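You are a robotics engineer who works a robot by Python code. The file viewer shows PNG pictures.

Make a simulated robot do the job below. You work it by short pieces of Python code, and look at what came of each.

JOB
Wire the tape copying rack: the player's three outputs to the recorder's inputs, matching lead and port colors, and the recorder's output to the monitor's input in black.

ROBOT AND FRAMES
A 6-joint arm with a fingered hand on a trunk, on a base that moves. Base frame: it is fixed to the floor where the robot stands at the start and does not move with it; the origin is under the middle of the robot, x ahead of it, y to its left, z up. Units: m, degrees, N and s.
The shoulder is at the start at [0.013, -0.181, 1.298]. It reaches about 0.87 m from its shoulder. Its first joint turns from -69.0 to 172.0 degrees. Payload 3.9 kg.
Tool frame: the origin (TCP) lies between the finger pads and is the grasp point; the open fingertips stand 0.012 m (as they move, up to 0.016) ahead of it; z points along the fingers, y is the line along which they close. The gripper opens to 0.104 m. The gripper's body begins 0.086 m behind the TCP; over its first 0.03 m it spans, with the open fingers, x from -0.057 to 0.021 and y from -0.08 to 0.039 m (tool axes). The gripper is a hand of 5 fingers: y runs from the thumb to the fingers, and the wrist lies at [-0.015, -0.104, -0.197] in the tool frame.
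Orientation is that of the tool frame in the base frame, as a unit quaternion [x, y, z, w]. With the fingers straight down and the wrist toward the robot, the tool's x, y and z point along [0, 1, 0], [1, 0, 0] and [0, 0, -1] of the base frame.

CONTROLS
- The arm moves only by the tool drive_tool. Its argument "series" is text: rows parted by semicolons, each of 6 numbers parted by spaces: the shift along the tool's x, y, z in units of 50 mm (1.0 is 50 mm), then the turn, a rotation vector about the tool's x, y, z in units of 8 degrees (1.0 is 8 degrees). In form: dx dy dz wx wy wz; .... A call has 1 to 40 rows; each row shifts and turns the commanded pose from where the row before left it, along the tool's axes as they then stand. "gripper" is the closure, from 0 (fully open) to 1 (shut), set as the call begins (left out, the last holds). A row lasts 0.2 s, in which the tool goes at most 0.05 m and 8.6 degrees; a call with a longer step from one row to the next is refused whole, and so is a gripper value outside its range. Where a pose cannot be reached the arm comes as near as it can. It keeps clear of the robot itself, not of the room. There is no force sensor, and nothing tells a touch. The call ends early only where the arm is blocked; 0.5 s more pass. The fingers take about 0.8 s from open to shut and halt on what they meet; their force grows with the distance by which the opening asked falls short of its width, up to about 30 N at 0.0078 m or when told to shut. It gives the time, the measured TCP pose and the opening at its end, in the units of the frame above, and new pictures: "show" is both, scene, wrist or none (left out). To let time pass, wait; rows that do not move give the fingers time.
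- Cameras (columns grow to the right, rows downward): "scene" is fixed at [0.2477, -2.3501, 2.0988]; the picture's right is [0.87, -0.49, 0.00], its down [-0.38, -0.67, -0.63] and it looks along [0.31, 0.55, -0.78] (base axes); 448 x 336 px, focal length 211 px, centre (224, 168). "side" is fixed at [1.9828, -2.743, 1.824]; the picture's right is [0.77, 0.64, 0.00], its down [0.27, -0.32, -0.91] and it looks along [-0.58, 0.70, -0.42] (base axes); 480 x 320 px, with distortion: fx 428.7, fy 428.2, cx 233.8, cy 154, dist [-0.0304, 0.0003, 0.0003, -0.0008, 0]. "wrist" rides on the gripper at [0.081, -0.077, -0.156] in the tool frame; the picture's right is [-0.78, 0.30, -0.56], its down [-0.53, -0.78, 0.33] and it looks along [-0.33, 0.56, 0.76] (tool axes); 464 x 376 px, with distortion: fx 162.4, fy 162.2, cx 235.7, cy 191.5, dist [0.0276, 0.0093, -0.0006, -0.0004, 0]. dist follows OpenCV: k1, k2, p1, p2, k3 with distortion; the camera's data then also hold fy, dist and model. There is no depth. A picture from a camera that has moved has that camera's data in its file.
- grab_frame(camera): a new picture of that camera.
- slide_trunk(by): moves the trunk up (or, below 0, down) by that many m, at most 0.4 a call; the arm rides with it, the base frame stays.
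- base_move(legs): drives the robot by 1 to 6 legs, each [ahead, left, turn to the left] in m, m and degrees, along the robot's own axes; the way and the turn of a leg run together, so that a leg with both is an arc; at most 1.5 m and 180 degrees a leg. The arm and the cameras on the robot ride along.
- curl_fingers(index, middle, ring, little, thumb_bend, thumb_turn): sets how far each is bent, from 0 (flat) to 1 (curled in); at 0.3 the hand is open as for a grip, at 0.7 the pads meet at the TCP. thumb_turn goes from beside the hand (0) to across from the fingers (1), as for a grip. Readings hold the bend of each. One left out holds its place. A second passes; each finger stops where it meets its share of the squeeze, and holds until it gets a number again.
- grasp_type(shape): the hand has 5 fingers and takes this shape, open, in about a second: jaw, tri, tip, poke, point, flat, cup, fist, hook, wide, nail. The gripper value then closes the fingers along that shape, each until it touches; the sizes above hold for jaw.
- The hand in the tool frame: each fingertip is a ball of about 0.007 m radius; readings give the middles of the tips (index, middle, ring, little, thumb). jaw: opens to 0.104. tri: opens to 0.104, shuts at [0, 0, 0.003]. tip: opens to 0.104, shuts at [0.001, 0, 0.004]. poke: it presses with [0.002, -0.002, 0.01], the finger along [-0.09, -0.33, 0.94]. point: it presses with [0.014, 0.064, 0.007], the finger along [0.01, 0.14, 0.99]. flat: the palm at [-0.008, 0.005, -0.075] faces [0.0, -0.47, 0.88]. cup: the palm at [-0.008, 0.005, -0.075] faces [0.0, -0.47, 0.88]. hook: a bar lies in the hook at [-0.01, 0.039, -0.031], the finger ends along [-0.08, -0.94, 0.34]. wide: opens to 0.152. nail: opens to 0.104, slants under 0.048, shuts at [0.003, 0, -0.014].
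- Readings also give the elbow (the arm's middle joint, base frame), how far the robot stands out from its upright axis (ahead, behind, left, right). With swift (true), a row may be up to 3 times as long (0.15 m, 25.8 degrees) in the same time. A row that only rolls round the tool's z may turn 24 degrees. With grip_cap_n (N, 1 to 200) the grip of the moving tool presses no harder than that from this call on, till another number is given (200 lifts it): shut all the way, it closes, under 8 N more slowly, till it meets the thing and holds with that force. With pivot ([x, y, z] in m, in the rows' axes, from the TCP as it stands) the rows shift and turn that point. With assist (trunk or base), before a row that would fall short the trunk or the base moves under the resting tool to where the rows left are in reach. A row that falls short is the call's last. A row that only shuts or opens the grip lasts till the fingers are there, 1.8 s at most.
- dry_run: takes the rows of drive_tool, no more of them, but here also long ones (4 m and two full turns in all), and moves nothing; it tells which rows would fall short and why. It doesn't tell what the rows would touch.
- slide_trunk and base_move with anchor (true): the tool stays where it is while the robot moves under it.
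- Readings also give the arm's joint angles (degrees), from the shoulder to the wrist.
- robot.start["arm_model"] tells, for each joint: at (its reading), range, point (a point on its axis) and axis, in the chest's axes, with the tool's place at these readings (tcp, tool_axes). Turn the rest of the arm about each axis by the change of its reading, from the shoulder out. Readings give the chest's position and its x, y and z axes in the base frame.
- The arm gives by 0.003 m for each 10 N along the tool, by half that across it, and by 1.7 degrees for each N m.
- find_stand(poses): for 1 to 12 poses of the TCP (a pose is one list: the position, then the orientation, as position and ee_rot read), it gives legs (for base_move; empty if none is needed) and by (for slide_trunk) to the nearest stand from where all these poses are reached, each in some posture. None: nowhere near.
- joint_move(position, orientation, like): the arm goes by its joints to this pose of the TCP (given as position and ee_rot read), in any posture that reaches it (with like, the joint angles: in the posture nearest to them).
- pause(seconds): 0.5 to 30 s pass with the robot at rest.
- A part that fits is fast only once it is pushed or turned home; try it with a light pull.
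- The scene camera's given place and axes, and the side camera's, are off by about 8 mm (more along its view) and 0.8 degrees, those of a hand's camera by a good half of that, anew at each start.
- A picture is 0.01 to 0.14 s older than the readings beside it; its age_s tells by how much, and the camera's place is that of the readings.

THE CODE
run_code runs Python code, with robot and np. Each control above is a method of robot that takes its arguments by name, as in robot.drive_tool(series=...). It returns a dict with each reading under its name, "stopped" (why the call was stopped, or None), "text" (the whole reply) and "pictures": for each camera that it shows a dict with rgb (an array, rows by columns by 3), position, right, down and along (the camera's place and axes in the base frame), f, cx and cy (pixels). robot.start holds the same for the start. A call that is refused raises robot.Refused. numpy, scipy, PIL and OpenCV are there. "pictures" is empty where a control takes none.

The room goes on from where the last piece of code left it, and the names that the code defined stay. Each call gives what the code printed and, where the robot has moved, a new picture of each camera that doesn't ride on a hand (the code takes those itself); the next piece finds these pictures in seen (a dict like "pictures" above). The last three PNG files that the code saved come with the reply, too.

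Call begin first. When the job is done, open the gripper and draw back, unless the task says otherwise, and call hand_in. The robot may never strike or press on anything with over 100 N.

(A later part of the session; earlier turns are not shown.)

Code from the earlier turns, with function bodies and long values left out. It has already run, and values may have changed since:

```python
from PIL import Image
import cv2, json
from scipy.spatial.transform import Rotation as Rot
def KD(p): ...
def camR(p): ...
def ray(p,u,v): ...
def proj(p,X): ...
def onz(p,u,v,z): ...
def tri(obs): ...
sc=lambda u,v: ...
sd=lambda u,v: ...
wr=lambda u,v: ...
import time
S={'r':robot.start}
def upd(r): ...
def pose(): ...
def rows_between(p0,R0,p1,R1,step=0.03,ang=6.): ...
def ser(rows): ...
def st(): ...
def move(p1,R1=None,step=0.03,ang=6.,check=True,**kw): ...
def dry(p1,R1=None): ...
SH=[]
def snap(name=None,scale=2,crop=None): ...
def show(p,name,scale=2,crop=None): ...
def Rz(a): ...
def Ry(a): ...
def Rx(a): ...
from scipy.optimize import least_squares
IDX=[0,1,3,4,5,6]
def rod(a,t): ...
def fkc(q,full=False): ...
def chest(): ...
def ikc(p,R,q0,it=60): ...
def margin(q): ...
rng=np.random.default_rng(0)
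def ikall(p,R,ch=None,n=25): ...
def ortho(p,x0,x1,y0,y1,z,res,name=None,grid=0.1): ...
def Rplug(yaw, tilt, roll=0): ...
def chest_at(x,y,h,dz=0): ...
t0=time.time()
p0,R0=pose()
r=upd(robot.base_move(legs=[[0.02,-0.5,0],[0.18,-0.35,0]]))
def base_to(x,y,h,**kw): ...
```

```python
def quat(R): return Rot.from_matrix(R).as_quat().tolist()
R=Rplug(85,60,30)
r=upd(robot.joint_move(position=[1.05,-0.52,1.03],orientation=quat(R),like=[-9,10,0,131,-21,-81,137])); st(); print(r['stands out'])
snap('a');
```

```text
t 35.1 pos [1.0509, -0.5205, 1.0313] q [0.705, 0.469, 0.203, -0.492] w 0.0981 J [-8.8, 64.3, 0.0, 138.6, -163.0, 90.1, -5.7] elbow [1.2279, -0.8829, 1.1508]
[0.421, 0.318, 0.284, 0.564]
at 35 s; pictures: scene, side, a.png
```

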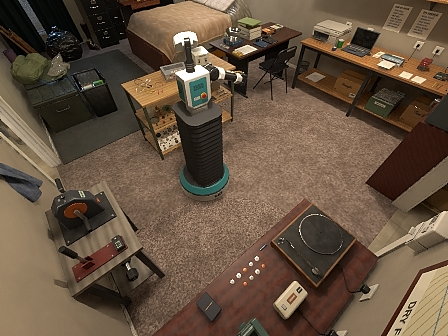

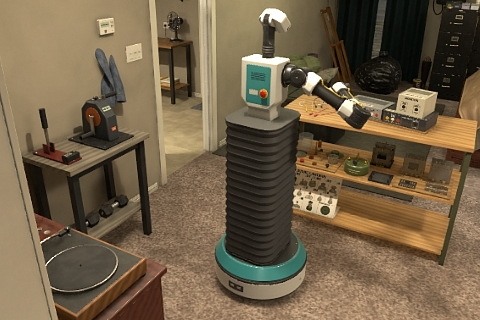

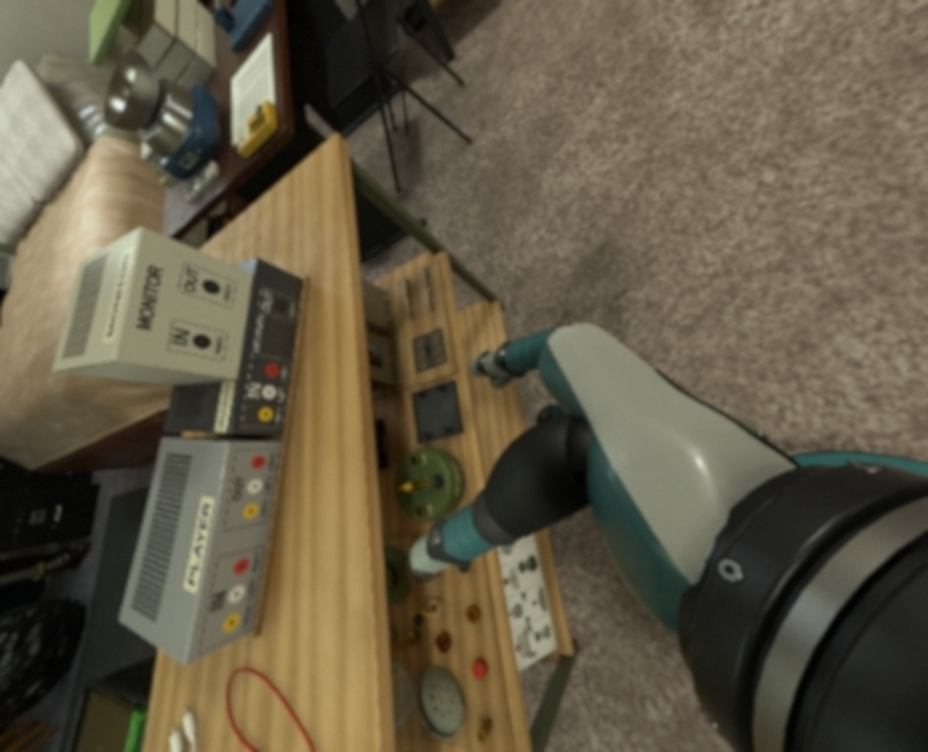

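```python
base_to(0.73,-0.72,95); st(); snap('a')
def pathq(p1,R1,q0=None,p0=None,R0=None,n=12,ch=None):
    c,C=ch or chest()
    if p0 is None: p0,R0=pose()
    q=np.array(S['r']['joint angles'] if q0 is None else q0,float)
    rv=Rot.from_matrix(R0.T@R1).as_rotvec();m=999
    for i in range(1,n+1):
        p=p0+(np.array(p1)-p0)*i/n;R=R0@Rot.from_rotvec(rv*i/n).as_matrix()
        q,ok=ikc(C.T@(p-c),C.T@R,q)
        if not ok: return None,i/n
        m=min(m,margin(q))
    return q,m
for pos,R in [([1.1,-0.25,0.98],Rplug(85,45,30)),([1.1,-0.25,0.98],Rplug(85,45,45)),([1.2,-0.25,0.98],Rplug(85,45,30)),([1.0,-0.22,0.95],Rplug(85,45,45)),([1.1,-0.25,0.98],Rplug(85,70,45))]:
    print(pos,[np.round(q[IDX]).astype(int).tolist() for q in ikall(pos,R)]); print('   ',dry(pos,R).split('\n')[0])
```

```text
base [0.7306, -0.7267, 95.4] [1.0316, -0.2987, 1.0303]
t 37.5 pos [1.0316, -0.2987, 1.0303] q [0.707, 0.466, 0.206, -0.491] w 0.0981 J [-8.8, 64.3, 0.0, 138.6, -163.0, 90.1, -5.8] elbow [1.2071, -0.6612, 1.152]
[1.1, -0.25, 0.98] [[-8, 72, 114, -143, 69, -25], [-8, 42, 124, 13, -84, 146], [-47, 104, 125, 17, -53, -150], [-48, 136, 114, -145, 37, 44]]
    every row is in reach
[1.1, -0.25, 0.98] [[-20, 87, 107, -124, 43, -17], [-37, 112, 108, -129, 27, 12]]
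    every row is in reach
[1.2, -0.25, 0.98] []
    would fall short: row 3, 4 (row 3: the arm can't take that pose from this posture; short by 0.046 m and 4.0 degrees; the last pose is in reach with the trunk moved by 0.05 m; with assist the robot looks for a place from which the rows are in reach)
[1.0, -0.22, 0.95] [[2, 46, 111, -148, 75, -34], [-61, 131, 118, 2, -37, -102]]
    every row is in reach
[1.1, -0.25, 0.98] [[-61, 109, 121, -12, -58, -98]]
    every row is in reach
at 37 s; pictures: scene, side, a.png
```

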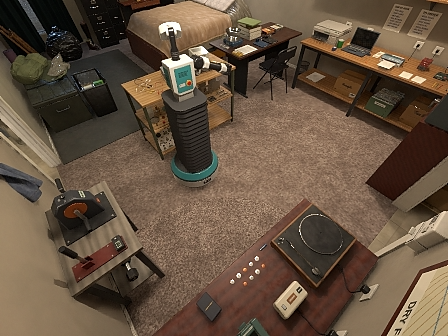

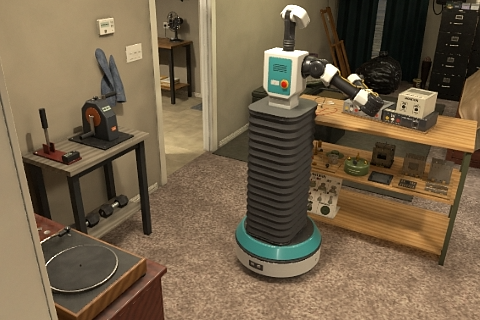

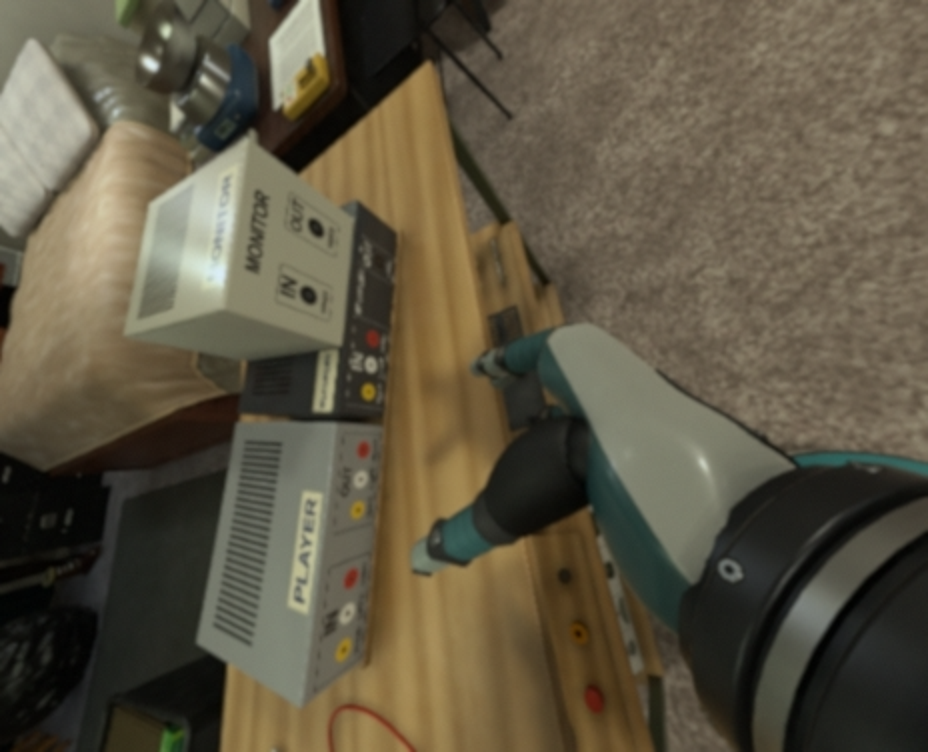

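```python
A,B=SH[-2],SH[-1]
T=lambda a,b:tri([(A,a[0]/2,a[1]/2),(B,b[0]/2,b[1]/2)])
for n,a,b in [('pl top FL',(186,661),(301,705)),('pl top BL',(120,620),(196,641)),('pl top BR',(163,437),(238,421)),
 ('mon top FL',(127,378),(221,356)),('mon top FR',(141,229),(250,138)),('mon top BL',(57,367),(127,331)),
 ('pINy',(232,623),(344,650)),('pINr',(241,566),(351,578)),('pOy',(251,511),(358,510)),('pOr',(259,463),(363,450)),('rY',(265,414),(368,392)),('rR',(272,370),(373,339)),('mIN',(202,341),(309,295)),('mOUT',(211,287),(316,228)),('table FR',(338,134),(430,62))]:
    print(n,T(a,b))
```

```text
pl top FL (array([ 0.7898, -0.0575,  0.9467]), [0.0002, 0.0002])
pl top BL (array([0.7938, 0.1636, 0.942 ]), [0.0012, 0.0012])
pl top BR (array([1.0733, 0.1162, 0.9511]), [0.0004, 0.0004])
mon top FL (array([1.1437, 0.0223, 1.0243]), [0.0079, 0.0079])
mon top FR (array([ 1.3089, -0.1017,  1.0687]), [0.001, 0.001])
mon top BL (array([1.1706, 0.1221, 1.0674]), [0.0003, 0.0003])
pINy (array([ 0.8104, -0.058 ,  0.9002]), [0.0007, 0.0007])
pINr (array([ 0.8842, -0.0658,  0.9032]), [0.0006, 0.0006])
pOy (array([ 0.9581, -0.0699,  0.9014]), [0.0001, 0.0001])
pOr (array([ 1.0281, -0.0712,  0.8988]), [0.0006, 0.0006])
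rY (array([ 1.1021, -0.0785,  0.9015]), [0.0007, 0.0007])
rR (array([ 1.1733, -0.0817,  0.8992]), [0.0008, 0.0008])
mIN (array([ 1.195 , -0.0847,  0.9942]), [0.0009, 0.0009])
mOUT (array([ 1.2734, -0.089 ,  0.9937]), [0.0008, 0.0008])
table FR (array([ 1.6402, -0.1382,  0.8454]), [0.0004, 0.0004])
at 37 s; pictures: none, as the robot has not moved
```

```python
ZT=0.848
RK=Rz(-3.8); O=np.array([0.81,-0.058,0])
BOX=[((-0.03,0,ZT),(0.27,0.24,0.95)),((0.265,0,ZT),(0.57,0.24,0.95)),((0.335,0,0.94),(0.51,0.22,1.075))]
def dbox(P,lo,hi):
    d=np.maximum(np.maximum(np.array(lo)-P,P-np.array(hi)),0);return np.linalg.norm(d,axis=-1)
def clear(P):
    Q=(P-O)@RK
    d=np.min([dbox(Q,*b) for b in BOX],axis=0)
    Tt=(P-np.array([0.42,-0.345,0]))@Rz(9.6)
    return np.minimum(d,dbox(Tt,(0,0,0),(1.24,0.62,ZT)))
HP=np.array([[0,0,0,0.03],[0,0.03,-0.04,0.035],[0,-0.04,-0.04,0.03],[-0.03,0.01,-0.06,0.035],[-0.015,-0.03,-0.10,0.055],[-0.015,-0.07,-0.15,0.05],[0.081,-0.077,-0.156,0.035],[-0.015,-0.104,-0.197,0.06]])
def armclear(q,ch=None):
    c,C=ch or chest(); pp,RR,pts,axs=fkc(q,True)
    p=c+C@pp;R=C@RR;W=c+pts@C.T
    P=np.vstack([p+HP[:,:3]@R.T,W[2],W[3],(W[3]+W[4])/2,W[4]]);r=np.r_[HP[:,3],0.07,0.06,0.06,0.06]
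    return clear(P)-r
def plan(p1,R1,q0=None,p0=None,R0=None,n=10,ch=None):
    c,C=ch or chest()
    if p0 is None: p0,R0=pose()
    q=np.array(S['r']['joint angles'] if q0 is None else q0,float)
    rv=Rot.from_matrix(R0.T@R1).as_rotvec();m=999;cl=9
    for i in range(1,n+1):
        p=p0+(np.array(p1)-p0)*i/n;R=R0@Rot.from_rotvec(rv*i/n).as_matrix()
        q,ok=ikc(C.T@(p-c),C.T@R,q,30)
        if not ok: return None,i/n,0
        if i>1:m=min(m,margin(q))
        cl=min(cl,armclear(q,(c,C)).min())
    return q,m,cl
CAL=[]
def survey(N,lo,hi,yawr,tiltr,rollr,mincl=0.03):
    k=0;tries=0
    while k<N and tries<600:
        tries+=1
        pos=rng.uniform(lo,hi);y,t,ro=rng.uniform(*yawr),rng.uniform(*tiltr),rng.uniform(*rollr)
        R=Rplug(y,t,ro)
        q,m,cl=plan(pos,R)
        if q is None or m<4 or cl<mincl: continue
        if not dry(pos,R).startswith('every'): continue
        r=move(pos,R,step=0.035,ang=7)
        upd(robot.pause(seconds=0.5))
        p=snap();CAL.append(p);k+=1
        print(p['id'],np.round(pos,3),int(y),int(t),int(ro),np.round(S['r']['joint angles']).astype(int),round(cl,3),S['r']['chest position'])
upd(robot.drive_tool(series='0 0 0 0 0 0',gripper=0.8))
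move([1.07,-0.27,0.99],Rplug(85,45,35))
survey(12,[0.88,-0.30,0.90],[1.18,-0.17,1.02],(60,130),(25,85),(10,80))
def sheet(ps,name,cols=4,sc=1):
    ims=[cv2.putText(cv2.resize(p['rgb'],None,fx=sc,fy=sc,interpolation=cv2.INTER_CUBIC).copy(),str(p['id']),(5,20),0,0.7,(255,255,0),2) for p in ps]
    while len(ims)%cols: ims.append(np.zeros_like(ims[0]))
    Image.fromarray(np.vstack([np.hstack(ims[i:i+cols]) for i in range(0,len(ims),cols)])).save(name+'.png')
sheet(CAL,'sheet')
```

```text
9 [ 1.034 -0.237  0.931] 90 30 71 [ -3  55   0  84 -93  61 -75] 0.034 [0.7386, -0.7505, 1.2966]
10 [ 1.143 -0.18   0.994] 120 62 61 [  4  61   0  68 -78  55 -99] 0.039 [0.7403, -0.7511, 1.2967]
11 [ 1.013 -0.197  1.001] 68 29 37 [  21   38    0  107 -153  106  -41] 0.073 [0.7371, -0.752, 1.296]
12 [ 0.996 -0.189  0.97 ] 115 34 13 [  12   40    0  109 -158   84  -85] 0.09 [0.7371, -0.7522, 1.296]
13 [ 1.082 -0.195  0.937] 61 44 67 [  -2   55    0   98 -135   54   -9] 0.038 [0.7367, -0.7512, 1.2976]
14 [ 1.015 -0.216  0.93 ] 89 33 27 [   9   39    0  108 -158   90  -58] 0.04 [0.7383, -0.7507, 1.2956]
15 [ 1.051 -0.251  0.953] 122 30 53 [   8   56    0   79 -101   79 -105] 0.055 [0.7384, -0.7529, 1.2984]
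16 [ 1.036 -0.279  0.946] 71 39 51 [ -12   66    0  118 -138   65   -9] 0.068 [0.7384, -0.7524, 1.2968]
17 [ 1.112 -0.206  0.948] 116 66 21 [ -16   67    0  100 -158   26  -35] 0.066 [0.7388, -0.7523, 1.2968]
18 [ 0.927 -0.254  0.959] 102 25 68 [   8   44    0   93 -107   80  -74] 0.062 [0.7373, -0.7508, 1.2967]
19 [ 1.023 -0.186  0.965] 84 61 67 [  -1   51    0  105 -140   54  -13] 0.06 [0.7375, -0.7511, 1.2967]
20 [ 0.975 -0.172  0.979] 121 32 47 [  26   39    0   79 -125   88  -99] 0.063 [0.7371, -0.7503, 1.2975]
at 75 s; pictures: scene, side, sheet.png
```

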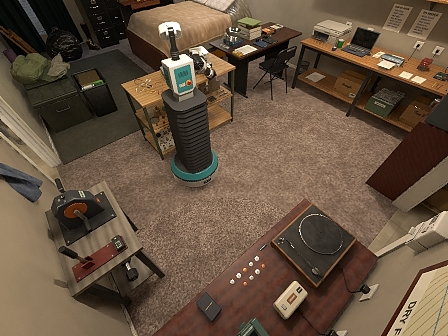

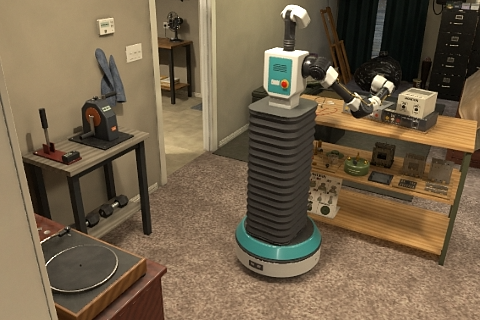

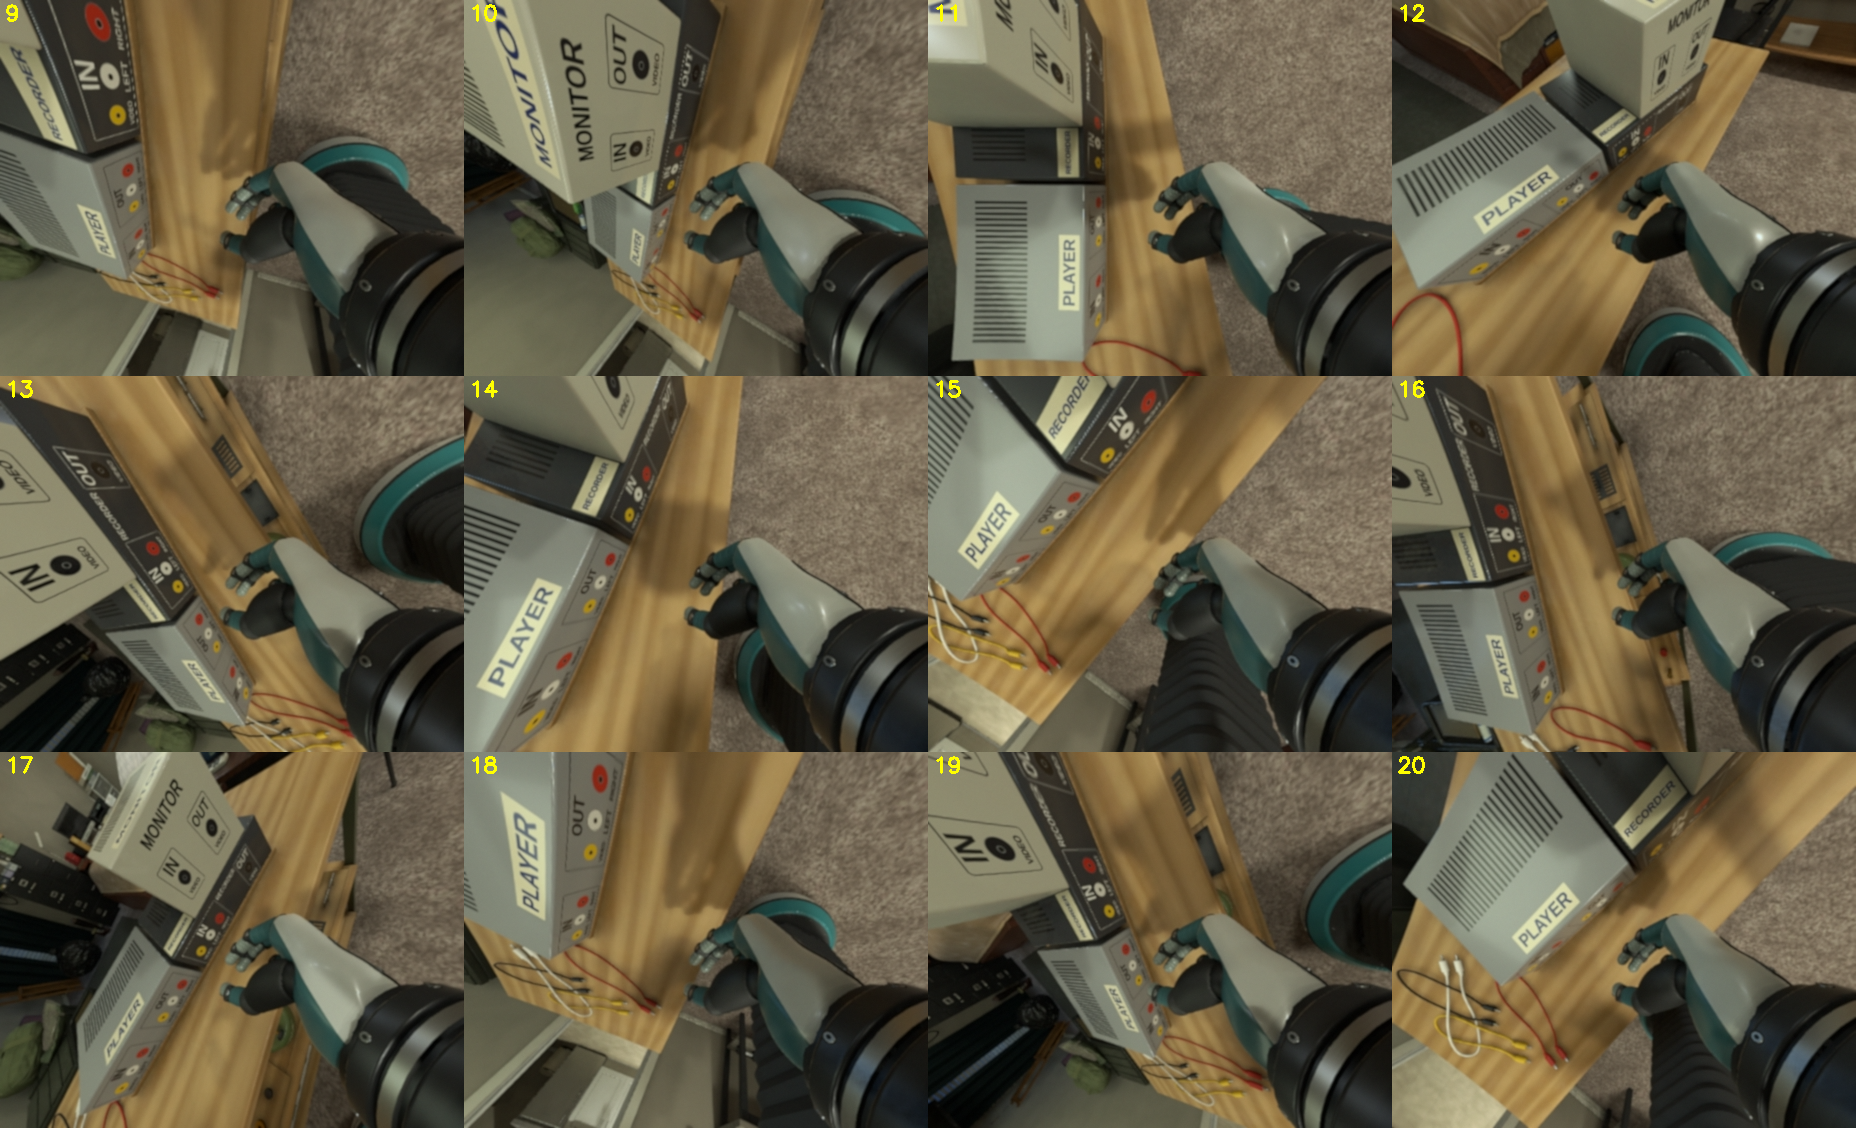

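```python
def pmap(p,P):
    Xc=(P-p['position'])@camR(p)
    K,D=KD(p);zz=np.maximum(Xc[...,2],1e-3);a=Xc[...,0]/zz;b=Xc[...,1]/zz;r2=a*a+b*b
    f=1+D[0]*r2+D[1]*r2*r2
    u=K[0,0]*(a*f+2*D[2]*a*b+D[3]*(r2+2*a*a))+K[0,2];v=K[1,1]*(b*f+D[2]*(r2+2*b*b)+2*D[3]*a*b)+K[1,2]
    u=np.where((Xc[...,2]<0.01)|(r2>6),-10,u)
    return u,v
def rect(p,c,ex,ey,w,h,res,img=None):
    xs=(np.arange(int(w/res))-int(w/res)/2+0.5)*res;ys=-(np.arange(int(h/res))-int(h/res)/2+0.5)*res
    P=np.array(c)+xs[None,:,None]*np.array(ex)+ys[:,None,None]*np.array(ey)
    u,v=pmap(p,P)
    return cv2.remap(p['rgb'] if img is None else img,u.astype('f4'),v.astype('f4'),cv2.INTER_CUBIC)
U=RK[:,0];Nn=RK[:,1];Z=np.array([0,0,1.])
ims=[rect(SH[i],O+U*0.29+Z*0.9,U,Z,0.62,0.11,0.0004) for i in [9,13,14,16,18]]
Image.fromarray(np.vstack(ims)).save('panel.png')
show(SH[9],'a',4,(0,0,200,260))
show(SH[13],'b',4,(0,50,260,280))
```

```text
at 75 s; pictures: panel.png, a.png, b.png
```

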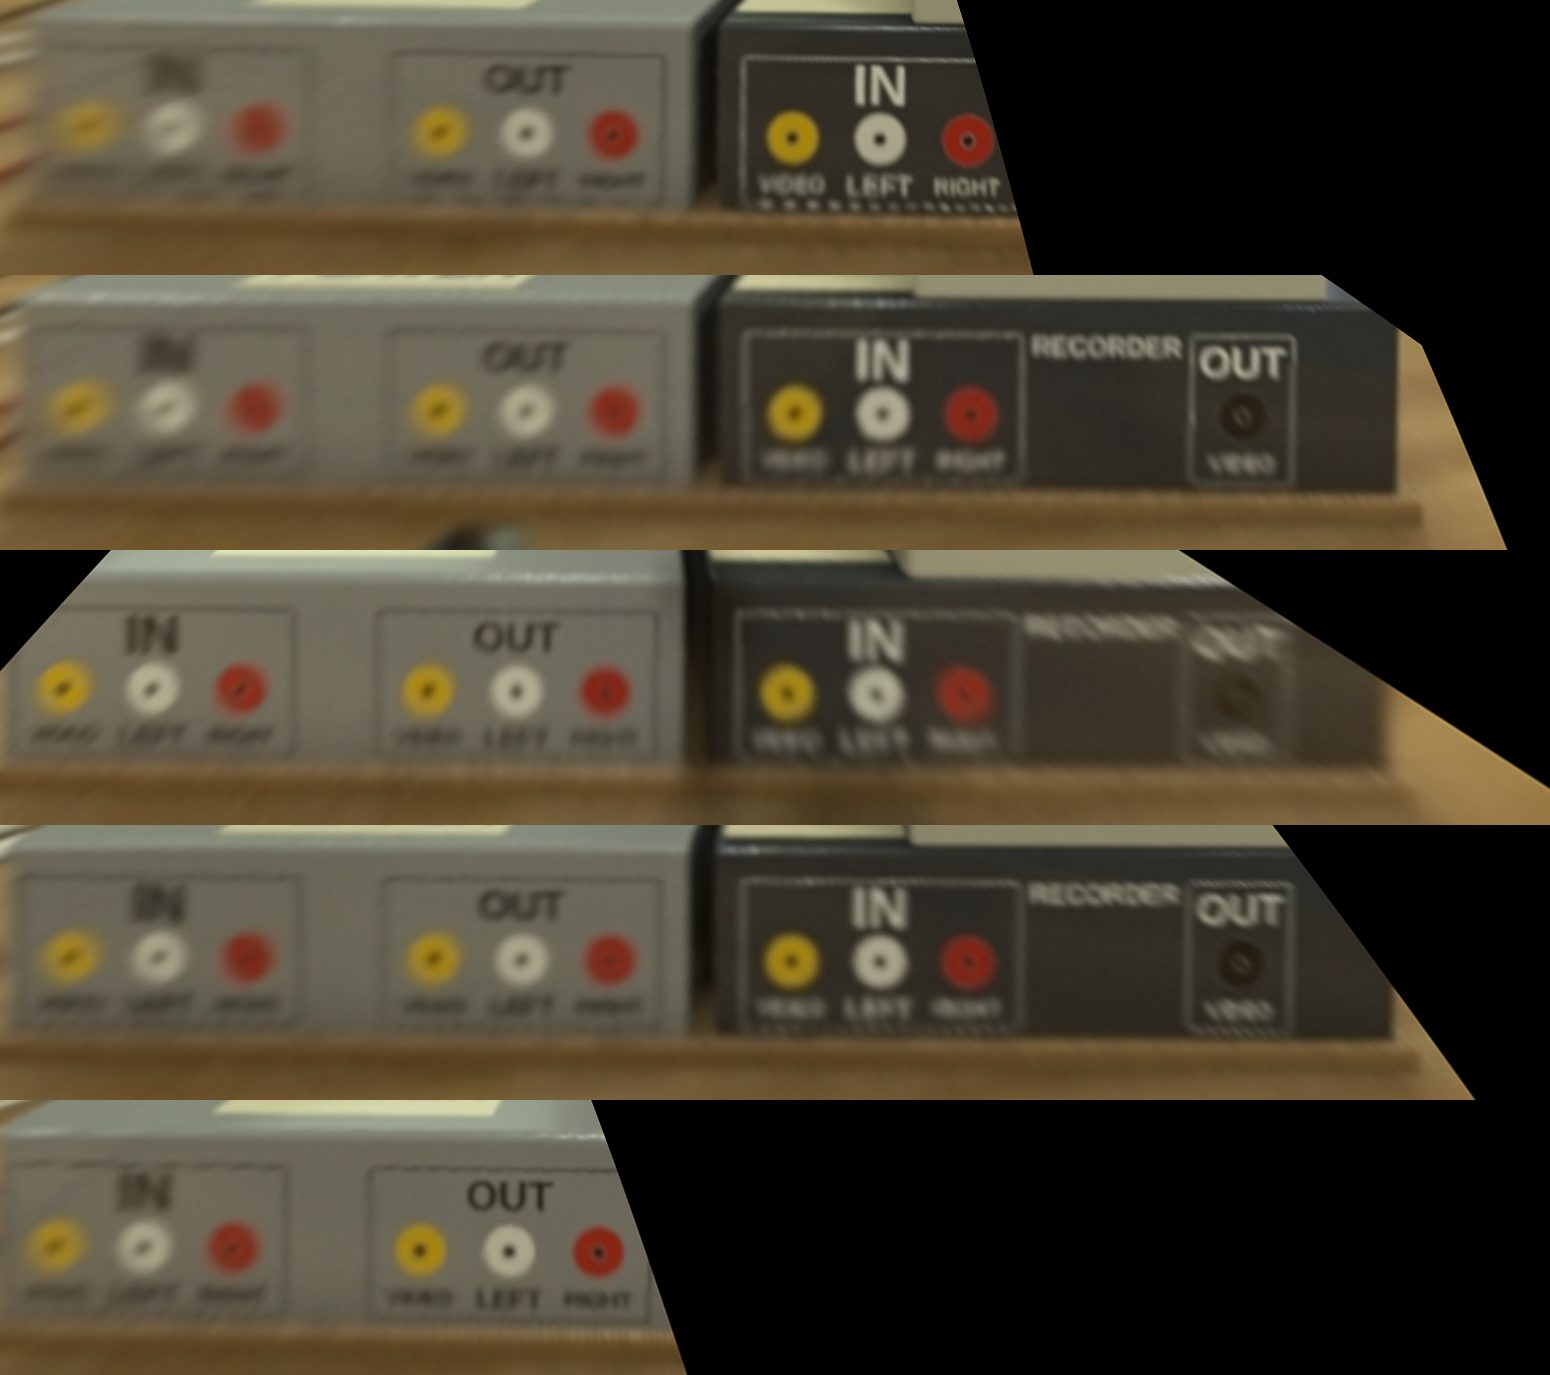

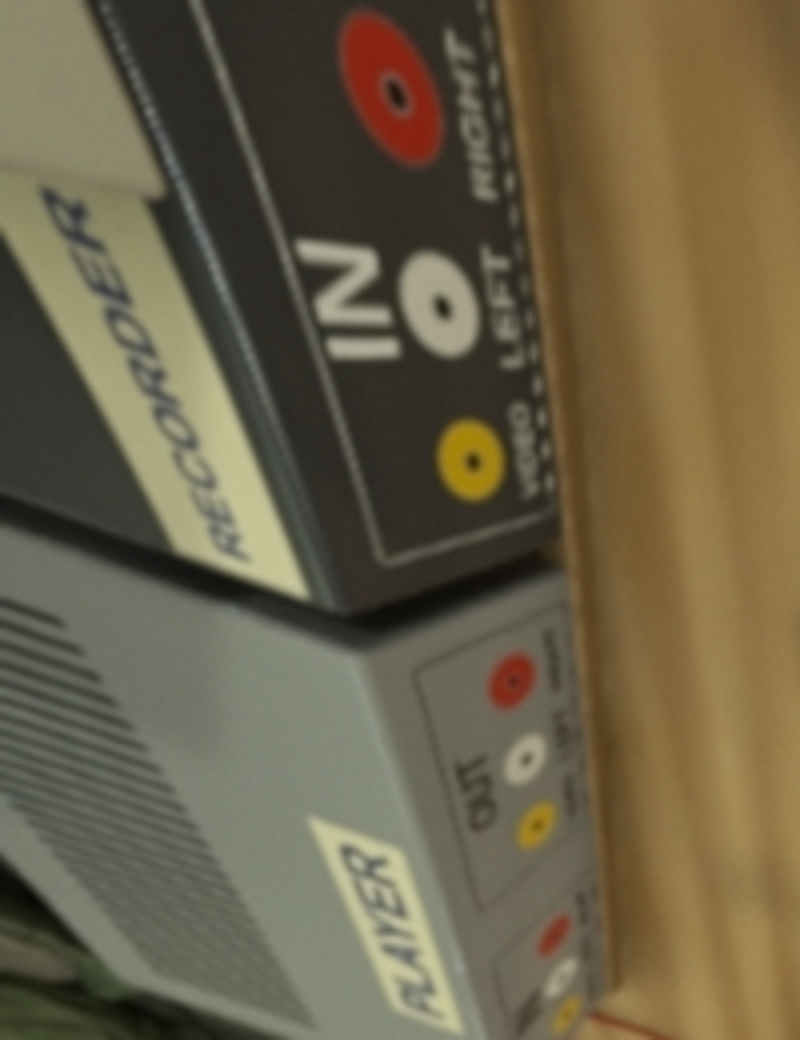

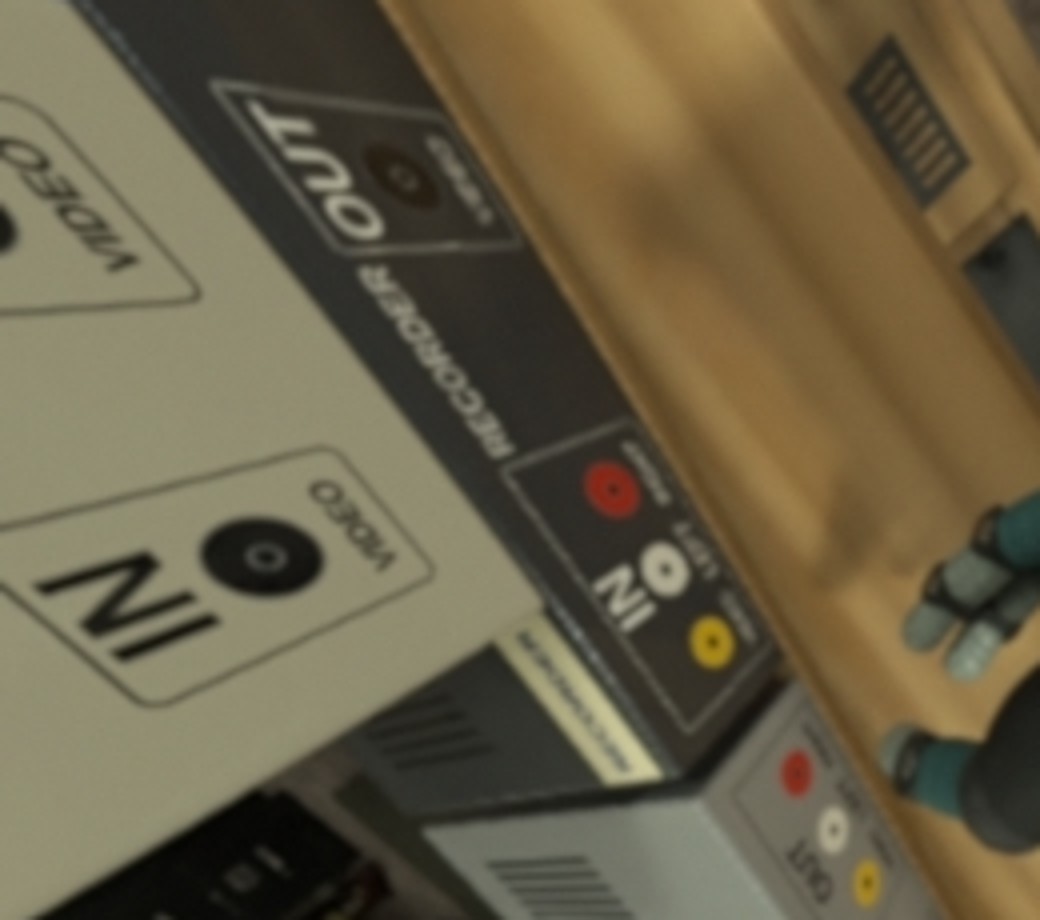

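```python
# nominal mount: average over the views
ALL=SH[7:]
CT=np.mean([p['R'].T@(p['position']-p['tcp']) for p in SH[5:]],axis=0)
CR=Rot.from_matrix([p['R'].T@camR(p) for p in SH[5:]]).mean().as_matrix()
print(CT,np.std([p['R'].T@(p['position']-p['tcp']) for p in SH[5:]],axis=0))
PORT={}
for n,u in zip(['pIy','pIw','pIr','pOy','pOw','pOr','rIy','rIw','rIr','rO'],[0.006,0.041,0.076,0.148,0.183,0.218,0.296,0.331,0.366,0.475]): PORT[n]=O+U*u+Z*0.9005
PORT['mI']=np.array([1.195,-0.0847,0.9942]);PORT['mO']=np.array([1.2734,-0.089,0.9937])
HM=np.zeros((376,464),np.uint8)
cv2.fillPoly(HM,[np.array([(205,225),(218,185),(270,155),(305,155),(400,225),(464,225),(464,376),(335,376),(290,265),(240,270),(205,255)])],1)
def backp(p,uv,c,n):
    K,D=KD(p);m=cv2.undistortPoints(uv.reshape(-1,1,2).astype(float),K,D).reshape(-1,2)
    d=np.c_[m,np.ones(len(m))]@camR(p).T;o=np.array(p['position'])
    return o+d*(((c-o)@n)/(d@n))[:,None]
from scipy.ndimage import gaussian_filter
def fitdisc(p,c,rad=0.0102,sig=1.0,mask=HM,search=0.007,Rw=0.0135):
    o=np.array(p['position']);d=c-o;dist=np.linalg.norm(d);sg=d@Nn/dist
    if sg<0.2: return None
    uv0=proj(p,c)[0]
    if (c-o)@p['along']<0.03 or not(8<uv0[0]<456 and 8<uv0[1]<368): return None
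    th=np.linspace(0,6.28,24);ring=proj(p,c+0.024*(np.cos(th)[:,None]*U+np.sin(th)[:,None]*Z))
    x0,y0=np.maximum(np.floor(ring.min(0)).astype(int)-3,0);x1,y1=np.minimum(np.ceil(ring.max(0)).astype(int)+4,[464,376])
    ss=3;xs=x0+(np.arange((x1-x0)*ss)+0.5)/ss-0.5;ys=y0+(np.arange((y1-y0)*ss)+0.5)/ss-0.5
    G=np.stack(np.meshgrid(xs,ys),-1);W=backp(p,G,c,Nn)-c
    a=(W@U).reshape(G.shape[:2]);b=(W@Z).reshape(G.shape[:2])
    img=p['rgb'][y0:y1,x0:x1].astype(float);ok=mask[y0:y1,x0:x1]==0
    ac,bc=a[1::3,1::3],b[1::3,1::3]
    def res(x,sel,ret=False):
        r=np.hypot(a-x[0]*1e-3,b-x[1]*1e-3)
        L=[gaussian_filter(np.clip((R_-r)/0.0006+0.5,0,1),sig*ss)[1::3,1::3][sel] for R_ in (rad,0.0022)]
        A=np.c_[np.ones(len(L[0])),L[0],L[1]];co=np.linalg.lstsq(A,img[sel],rcond=None)[0]
        e=(A@co-img[sel])
        if ret: return e,co
        return e.ravel()
    best=None
    for dx in np.arange(-search,search+1e-6,0.002)*1e3:
        for dy in np.arange(-search,search+1e-6,0.002)*1e3:
            sel=(np.hypot(ac-dx*1e-3,bc-dy*1e-3)<Rw)&ok
            if sel.sum()<30: continue
            e,co=res([dx,dy],sel,True);sc=(e**2).sum()/((img[sel]-img[sel].mean(0))**2).sum()
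            if best is None or sc<best[0]:best=(sc,[dx,dy])
    if best is None: return None
    x=np.array(best[1])
    for k in range(2):
        full=np.hypot(ac-x[0]*1e-3,bc-x[1]*1e-3)<Rw;sel=full&ok
        if sel.sum()<0.8*full.sum() or sel.sum()<30: return None
        x=least_squares(res,x,args=(sel,),diff_step=None,x_scale=1,jac='3-point',max_nfev=12).x
    e,co=res(x,sel,True);sc=(e**2).sum()/((img[sel]-img[sel].mean(0))**2).sum()
    return proj(p,c+1e-3*(x[0]*U+x[1]*Z))[0],x,sc
OBS={}
t0=time.time()
for p in ALL:
    s=''
    for n,c in PORT.items():
        f=fitdisc(p,c)
        if f is not None:
            s+=' %s(%.1f,%.1f|%.2f)'%(n,*f[1],f[2])
            if f[2]<0.2: OBS[(p['id'],n)]=f[0]
    print(p['id'],s)
print(time.time()-t0)
```

```text
[ 0.0807 -0.0771 -0.1554] [0.0008 0.0009 0.0007]
7  pIy(-3.6,2.2|0.03) pIw(-2.8,2.2|0.03) pIr(-2.0,1.6|0.02) pOy(1.6,1.6|0.02) pOw(2.1,1.6|0.02) pOr(2.8,1.0|0.02) rIy(-1.6,1.0|0.02) rIw(-1.1,0.8|0.02) rIr(-0.5,0.7|0.02) rO(-0.3,-0.0|0.21) mI(0.8,1.6|0.01) mO(1.3,1.3|0.02)
8  pIy(-2.8,1.5|0.04) pIw(-2.3,1.3|0.02) pIr(-1.6,0.9|0.02) pOy(1.6,1.1|0.02) pOw(2.1,0.9|0.01) pOr(2.5,0.2|0.02) rIy(-2.4,0.3|0.01) rIw(-1.8,0.2|0.01) rIr(-1.6,0.4|0.04) rO(-2.1,-0.2|0.27) mI(-0.5,0.8|0.02) mO(-0.1,0.1|0.02)
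9  pIy(9.5,4.3|0.08) pIw(8.7,3.8|0.03) pIr(7.7,2.7|0.04) pOy(8.3,1.8|0.03) pOw(7.8,1.3|0.01) pOr(7.4,0.5|0.03) rIy(1.1,-0.5|0.02) rIw(1.1,-1.1|0.00) rIr(1.2,-1.7|0.08)
10  pOy(10.9,5.1|0.18) pOw(10.1,4.2|0.02) pOr(9.7,3.6|0.04) rIy(3.2,2.5|0.02) rIw(3.1,2.3|0.02) rIr(2.9,1.9|0.04) rO(1.6,-0.0|0.22) mI(4.5,1.6|0.03) mO(3.1,0.2|0.03)
11  pIy(3.6,5.4|0.07) pIw(3.4,5.2|0.04) pIr(2.9,4.2|0.05) pOy(4.4,3.6|0.03) pOw(2.7,2.9|0.13) pOr(4.3,2.4|0.07) rIy(-2.3,1.9|0.03) rIw(-2.4,2.0|0.03) rIr(-1.0,1.5|0.17) rO(-3.9,-0.0|0.43) mI(-1.8,0.9|0.03)
12  pIy(-4.1,-1.3|0.05) pIw(-3.5,-1.4|0.02) pIr(-3.1,-1.8|0.03) pOy(-0.3,-2.2|0.03) pOw(-0.1,-2.3|0.02) pOr(0.9,-2.4|0.06) rIy(-5.5,-2.2|0.04) rIw(-4.7,-2.2|0.06) rIr(-4.3,-3.9|0.10) rO(-6.2,-4.7|0.33) mI(-3.9,-2.5|0.02) mO(-3.3,-3.5|0.02)
13  pIy(5.8,1.7|0.06) pIw(6.1,1.7|0.02) pIr(6.2,1.2|0.03) pOy(7.7,0.5|0.03) pOr(7.9,-0.3|0.03) rIy(2.0,-0.7|0.02) rIw(2.2,-1.1|0.01) rIr(2.5,-1.3|0.03) rO(2.1,-2.4|0.30) mI(3.4,-1.0|0.03)
14  pIy(-0.5,-0.7|0.06) pIw(-0.1,-0.9|0.03) pIr(0.4,-1.3|0.03) pOy(3.3,-1.8|0.03) pOw(3.7,-2.1|0.01) pOr(4.1,-2.4|0.02) rIy(-1.0,-2.7|0.02) rIw(-0.4,-3.2|0.01) rIr(-0.2,-3.4|0.04) rO(-0.4,-5.0|0.25)
15  pIy(-1.5,-1.1|0.10) pIw(-0.8,-1.3|0.05) pIr(-0.8,-2.4|0.04) pOy(2.0,-3.1|0.03) pOw(2.4,-3.6|0.02) pOr(3.0,-4.0|0.02) rIy(-1.9,-5.0|0.02) rIw(-1.2,-5.4|0.01) rIr(-0.7,-6.0|0.05)
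16  pIy(2.6,1.8|0.04) pIw(2.8,1.7|0.02) pIr(3.2,1.3|0.02) pOy(5.6,1.1|0.03) pOw(5.8,0.7|0.01) pOr(6.0,0.3|0.02) rIy(0.7,0.1|0.01) rIw(1.0,-0.1|0.01) rIr(1.3,-0.4|0.03) rO(1.3,-1.2|0.27)
17  pIy(-3.7,2.7|0.04) pIw(-2.9,2.4|0.02) pIr(-1.9,1.9|0.02) pOy(1.3,1.5|0.03) pOw(1.8,1.3|0.01) pOr(2.3,0.6|0.02) rIy(-2.7,0.3|0.01) rIw(-2.2,0.1|0.02) rIr(-1.9,-0.1|0.02) rO(-2.2,-1.2|0.14) mI(-0.3,0.3|0.03) mO(-0.4,-0.5|0.02)
18  pIy(-3.4,-3.6|0.03) pIw(-3.2,-4.1|0.02) pIr(-2.7,-4.8|0.02) pOy(0.2,-5.6|0.03) pOw(0.7,-6.1|0.01) pOr(1.4,-6.5|0.03)
19  pIy(2.5,2.5|0.05) pOw(5.2,0.6|0.02) pOr(5.4,-0.1|0.02) rIy(0.2,-0.3|0.02) rIw(0.4,-0.4|0.01) rIr(0.7,-0.8|0.03) rO(1.0,-1.9|0.28) mI(1.8,-0.1|0.03)
20  pIw(-0.8,1.1|0.11) pIr(-1.3,-0.4|0.04) pOy(1.8,1.0|0.11) pOw(1.4,0.8|0.08) pOr(2.5,-2.2|0.26) rIy(-3.5,-0.8|0.10) rIw(-4.1,-1.1|0.04) rIr(-5.1,-1.5|0.25)
21.674235820770264
at 75 s; pictures: none, as the robot has not moved
```

```python
def camfrom(p,mt,mr,dp=np.zeros(6)):
    R=Rot.from_rotvec(dp[3:]).as_matrix()@p['R'];t=p['tcp']+dp[:3]
    Rc=R@mr;q=dict(p);q['position']=t+R@mt;q['right'],q['down'],q['along']=Rc.T
    return q
def fproj(p,X):
    u,v=pmap(p,np.atleast_2d(X));return np.c_[u,v]
def BA(OBS,PTS,sp=0.0007,sr=0.15,spx=0.15,intr=False,verbose=True):
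    ids=sorted({k[0] for k in OBS});ns=sorted({k[1] for k in OBS})
    by={i:[k[1] for k in OBS if k[0]==i] for i in ids}
    def unpack(x):
        mt=CT+x[:3]*1e-3;mr=CR@Rot.from_rotvec(x[3:6]*1e-3).as_matrix()
        P={n:PTS[n]+x[10+3*j:13+3*j]*1e-3 for j,n in enumerate(ns)}
        dp={i:x[10+3*len(ns)+6*j:16+3*len(ns)+6*j]*1e-3 for j,i in enumerate(ids)}
        return mt,mr,P,dp
    def res(x,parts=False):
        mt,mr,P,dp=unpack(x);e=[];f=[]
        for i in ids:
            c=camfrom(SH[i],mt,mr,dp[i])
            if intr: c['f']=c['f']+x[6];c['fy']=c['fy']+x[6]+x[7];c['cx']=c['cx']+x[8];c['cy']=c['cy']+x[9]
            e.append((fproj(c,[P[n] for n in by[i]])-np.array([OBS[(i,n)] for n in by[i]])).ravel()/spx)
            f.append(np.r_[dp[i][:3]/sp,np.degrees(dp[i][3:])/sr])
        if parts: return e,f
        return np.concatenate(e+f+[x[:3]/6,x[3:6]/12,x[6:10]/1.0])
    x=np.zeros(10+3*len(ns)+6*len(ids))
    s=least_squares(res,x);s=least_squares(res,s.x,loss='soft_l1',f_scale=1.5)
    mt,mr,P,dp=unpack(s.x);e,f=res(s.x,True)
    sd=np.sqrt(np.diag(np.linalg.inv(s.jac.T@s.jac)))
    if verbose:
        print('mount',s.x[:10],'sd',sd[:10],'px rms',np.sqrt(np.mean(np.concatenate(e)**2))*spx)
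        for i,ee in zip(ids,e): print(i,np.round(dp[i][:3]*1e3,1),np.round(np.degrees(dp[i][3:]),2),round(np.sqrt(np.mean(ee**2))*spx,2),len(ee)//2)
    return mt,mr,P,dp
MT,MR,PP,DP=BA(OBS,PORT)
for n in PP: print(n,PP[n],(PP[n]-O)@RK)
```

```text
code17:28: RuntimeWarning: invalid value encountered in sqrt
  sd=np.sqrt(np.diag(np.linalg.inv(s.jac.T@s.jac)))
mount [ 1.4535 -0.8607 -2.3326  3.2418  8.8196 -8.3407  0.     -0.     -0.      0.    ] sd [0.7025 0.8149 0.7402 2.0853 1.6398 2.1924 1.     1.     1.     1.    ] px rms 0.0847071821681643
7 [-0.1  0.  -0.2] [-0.1   0.01  0.02] 0.03 11
8 [0.1 0.1 0.1] [0.03 0.02 0.01] 0.04 11
9 [ 0.5 -2.  -0.4] [-0.07  0.09  0.08] 0.03 9
10 [-0.3 -0.5  0.2] [-0.05 -0.08  0.05] 0.04 8
11 [ 0.1 -0.2  0.2] [ 0.02 -0.07  0.01] 0.22 10
12 [-0.3  1.2  1. ] [0.08 0.07 0.02] 0.11 11
13 [-0.1  0.4  0.6] [0.07 0.02 0.01] 0.04 9
14 [ 0.1 -0.1  0. ] [-0.   -0.05 -0.05] 0.04 9
15 [-0.3 -0.3 -0.2] [-0.05  0.04 -0.06] 0.05 9
16 [ 0.3  0.2 -0.1] [-0.01 -0.11 -0.01] 0.04 9
17 [-0.3 -0.5 -0.7] [-0.07  0.05  0.02] 0.03 12
18 [0.2 0.  0.3] [ 0.04 -0.    0.02] 0.04 6
19 [ 0.3  0.8 -1.2] [ 0.   -0.05 -0.02] 0.05 7
20 [-0.2  0.2  0.2] [ 0.03  0.01 -0.01] 0.15 6
mI [ 1.198  -0.0811  0.9921] [0.3887 0.0026 0.9921]
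mO [ 1.2776 -0.0861  0.9921] [0.4684 0.003  0.9921]
pIr [ 0.8831 -0.0619  0.8956] [0.0732 0.001  0.8956]
pIw [ 0.8469 -0.0597  0.8959] [0.037  0.0008 0.8959]
pIy [ 0.8109 -0.0575  0.8958] [0.0008 0.0005 0.8958]
pOr [ 1.0313 -0.0709  0.8958] [0.2216 0.0018 0.8958]
pOw [ 0.995  -0.0685  0.8957] [0.1853 0.0018 0.8957]
pOy [ 0.9592 -0.0664  0.8958] [0.1494 0.0015 0.8958]
rIr [ 1.1772 -0.0797  0.896 ] [0.3679 0.0027 0.896 ]
rIw [ 1.1413 -0.0774  0.8959] [0.3318 0.0026 0.8959]
rIy [ 1.1053 -0.0753  0.8959] [0.2958 0.0023 0.8959]
rO [ 1.2849 -0.0912  0.9003] [ 0.476  -0.0016  0.9003]
at 75 s; pictures: none, as the robot has not moved
```

```python
def cam(p): return camfrom(p,MT,MR)
def go(pos,R,mincl=0.0,**kw):
    q,m,cl=plan(pos,R)
    if q is None: print('no IK path',m); return None
    if cl<mincl: print('too close',cl); return None
    d=dry(pos,R)
    if not d.startswith('every'): print(d.split('\n')[0]); return None
    return move(pos,R,**kw)
go([0.98,-0.26,1.0],Rplug(110,30,35),0.02); st()
base_to(0.45,-0.70,95)
CAL=[]
survey(8,[0.5,-0.22,0.91],[0.72,-0.02,0.96],(70,170),(-10,35),(0,45),mincl=0.025)
sheet(CAL,'sheet')
```

```text
t 76.3 pos [0.9797, -0.2605, 0.9996] q [0.593, 0.709, -0.097, -0.37] w 0.019 J [8.4, 55.2, 0.0, 112.3, -127.7, 86.7, -68.4] elbow [1.1734, -0.6168, 1.1155]
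base [0.4461, -0.697, 94.6] [0.7037, -0.2365, 1.0002]
off by 0.003741257402714487 0.23734514565396503 time: 81.4
position: [0.6047, -0.0721, 0.9273]
ee_rot: [0.184, 0.949, -0.008, -0.256]
gripper_width: 0.019
shape: tri
bend: [0.62, 0.62, 0.95, 0.96, 0.63, 1.0]
fingertips: [[0.0092, 0.0163, 0.0043], [-0.0094, 0.0171, 0.0041], [-0.0247, -0.0067, -0.0555], [-0.0365, -0.0076, -0.0614], [0.0004, -0.0182, 0.0027]]
joint angles: [28.8, 19.9, 0.0, 77.4, -150.7, 67.2, -148.9]
elbow: [0.7318, -0.4889, 1.03
21 [ 0.605 -0.075  0.93 ] 159 29 6 [  29   20    0   78 -151   67 -149] 0.052 [0.4559, -0.7235, 1.2967]
off by 0.004017396326302107 0.3451277959846947 time: 84.3
position: [0.67, -0.1062, 0.927]
ee_rot: [0.674, 0.647, -0.125, -0.334]
gripper_width: 0.019
shape: tri
bend: [0.62, 0.62, 0.95, 0.96, 0.63, 1.0]
fingertips: [[0.0092, 0.0163, 0.0043], [-0.0094, 0.0171, 0.0041], [-0.0247, -0.0067, -0.0555], [-0.0365, -0.0076, -0.0614], [0.0004, -0.0182, 0.0027]]
joint angles: [31.4, 24.6, 0.0, 78.8, -157.3, 95.0, -82.6]
elbow: [0.7521, -0.48, 1.0565]
jo
22 [ 0.671 -0.106  0.923] 94 19 37 [  32   25    0   79 -157   95  -83] 0.045 [0.4545, -0.7232, 1.2966]
23 [ 0.623 -0.09   0.932] 133 33 36 [  32   24    0   72 -145   82 -114] 0.049 [0.4544, -0.7231, 1.2966]
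24 [ 0.696 -0.198  0.911] 95 5 30 [  23   29    0   92 -158  109  -89] 0.033 [0.4546, -0.7236, 1.2966]
25 [ 0.695 -0.153  0.93 ] 151 11 17 [  27   30    0   86 -153   92 -144] 0.036 [0.4547, -0.7234, 1.2966]
26 [ 0.631 -0.18   0.956] 75 27 44 [  16   24    0  109 -159  102  -46] 0.055 [0.4562, -0.7237, 1.2973]
27 [ 0.519 -0.079  0.91 ] 134 29 40 [  39   10    0   62 -156   84 -115] 0.032 [0.4544, -0.7218, 1.2969]
28 [ 0.653 -0.134  0.958] 156 31 28 [  30   30    0   77 -134   87 -138] 0.037 [0.4556, -0.7233, 1.2965]
at 100 s; pictures: scene, side, sheet.png
```

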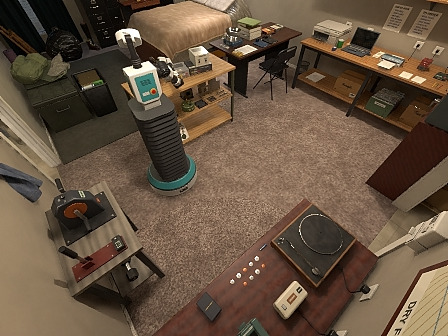

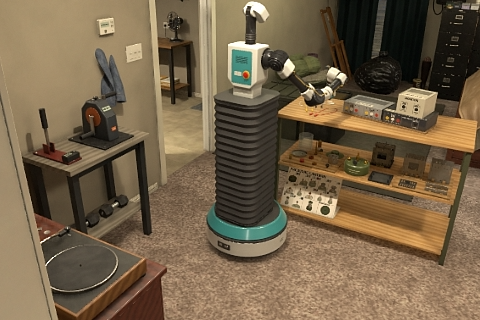

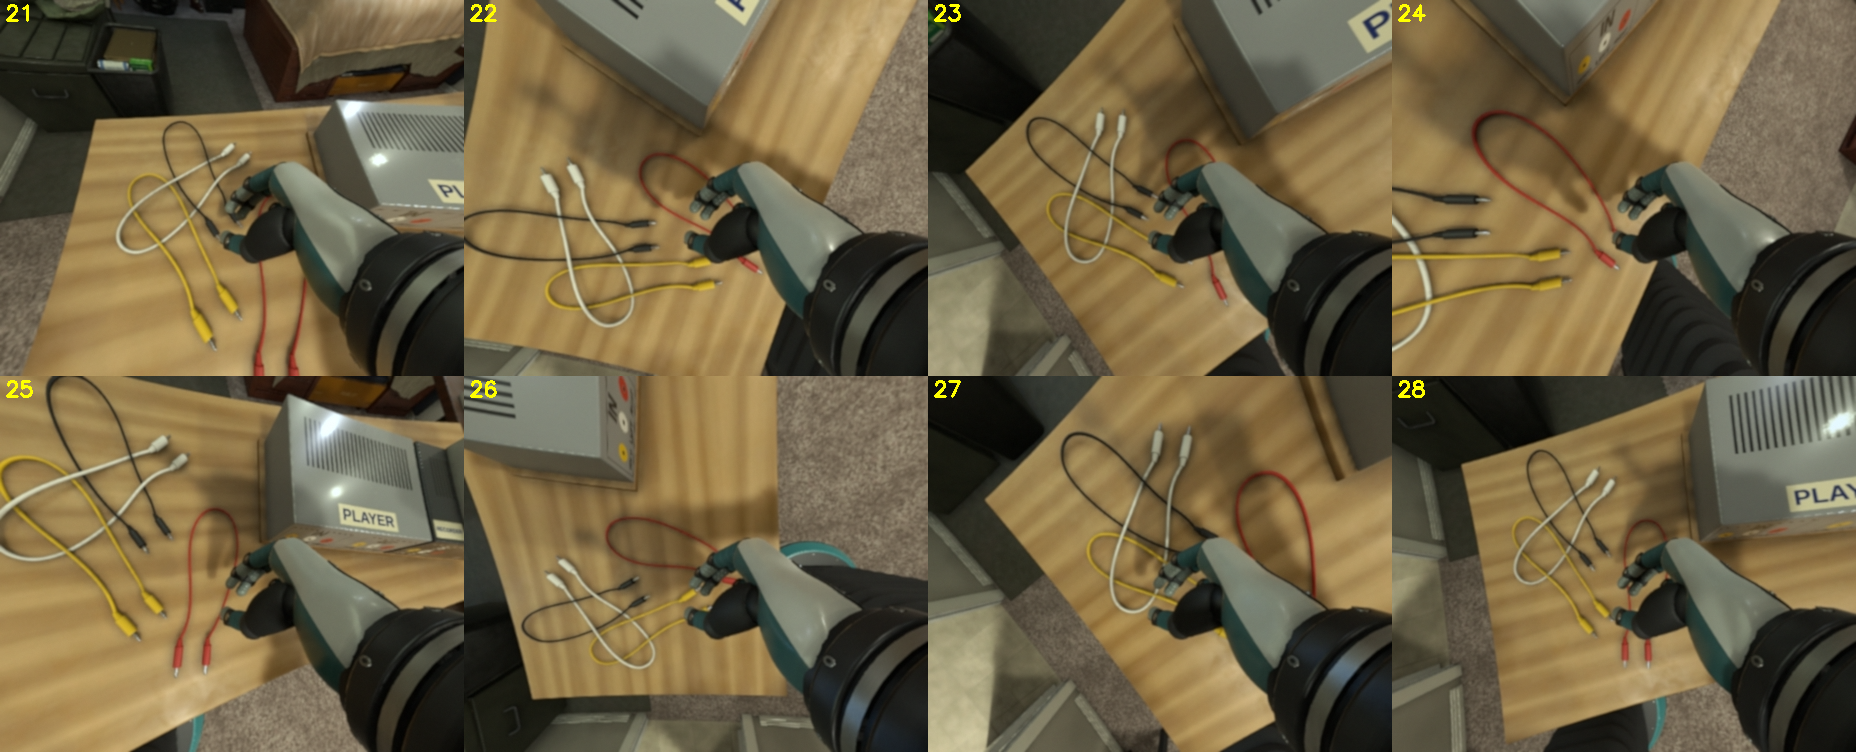

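```python
show(SH[25],'a',5,(0,40,260,320))
show(SH[22],'b',5,(40,140,270,345))
ims=[cv2.resize(SH[i]['rgb'][y0:y0+80,x0:x0+90],None,fx=8,fy=8,interpolation=cv2.INTER_CUBIC) for i,x0,y0 in [(21,170,275),(24,20,175),(24,130,225),(27,195,35)]]
Image.fromarray(np.vstack([np.hstack(ims[:2]),np.hstack(ims[2:])])).save('c.png')
```

```text
at 100 s; pictures: a.png, b.png, c.png
```

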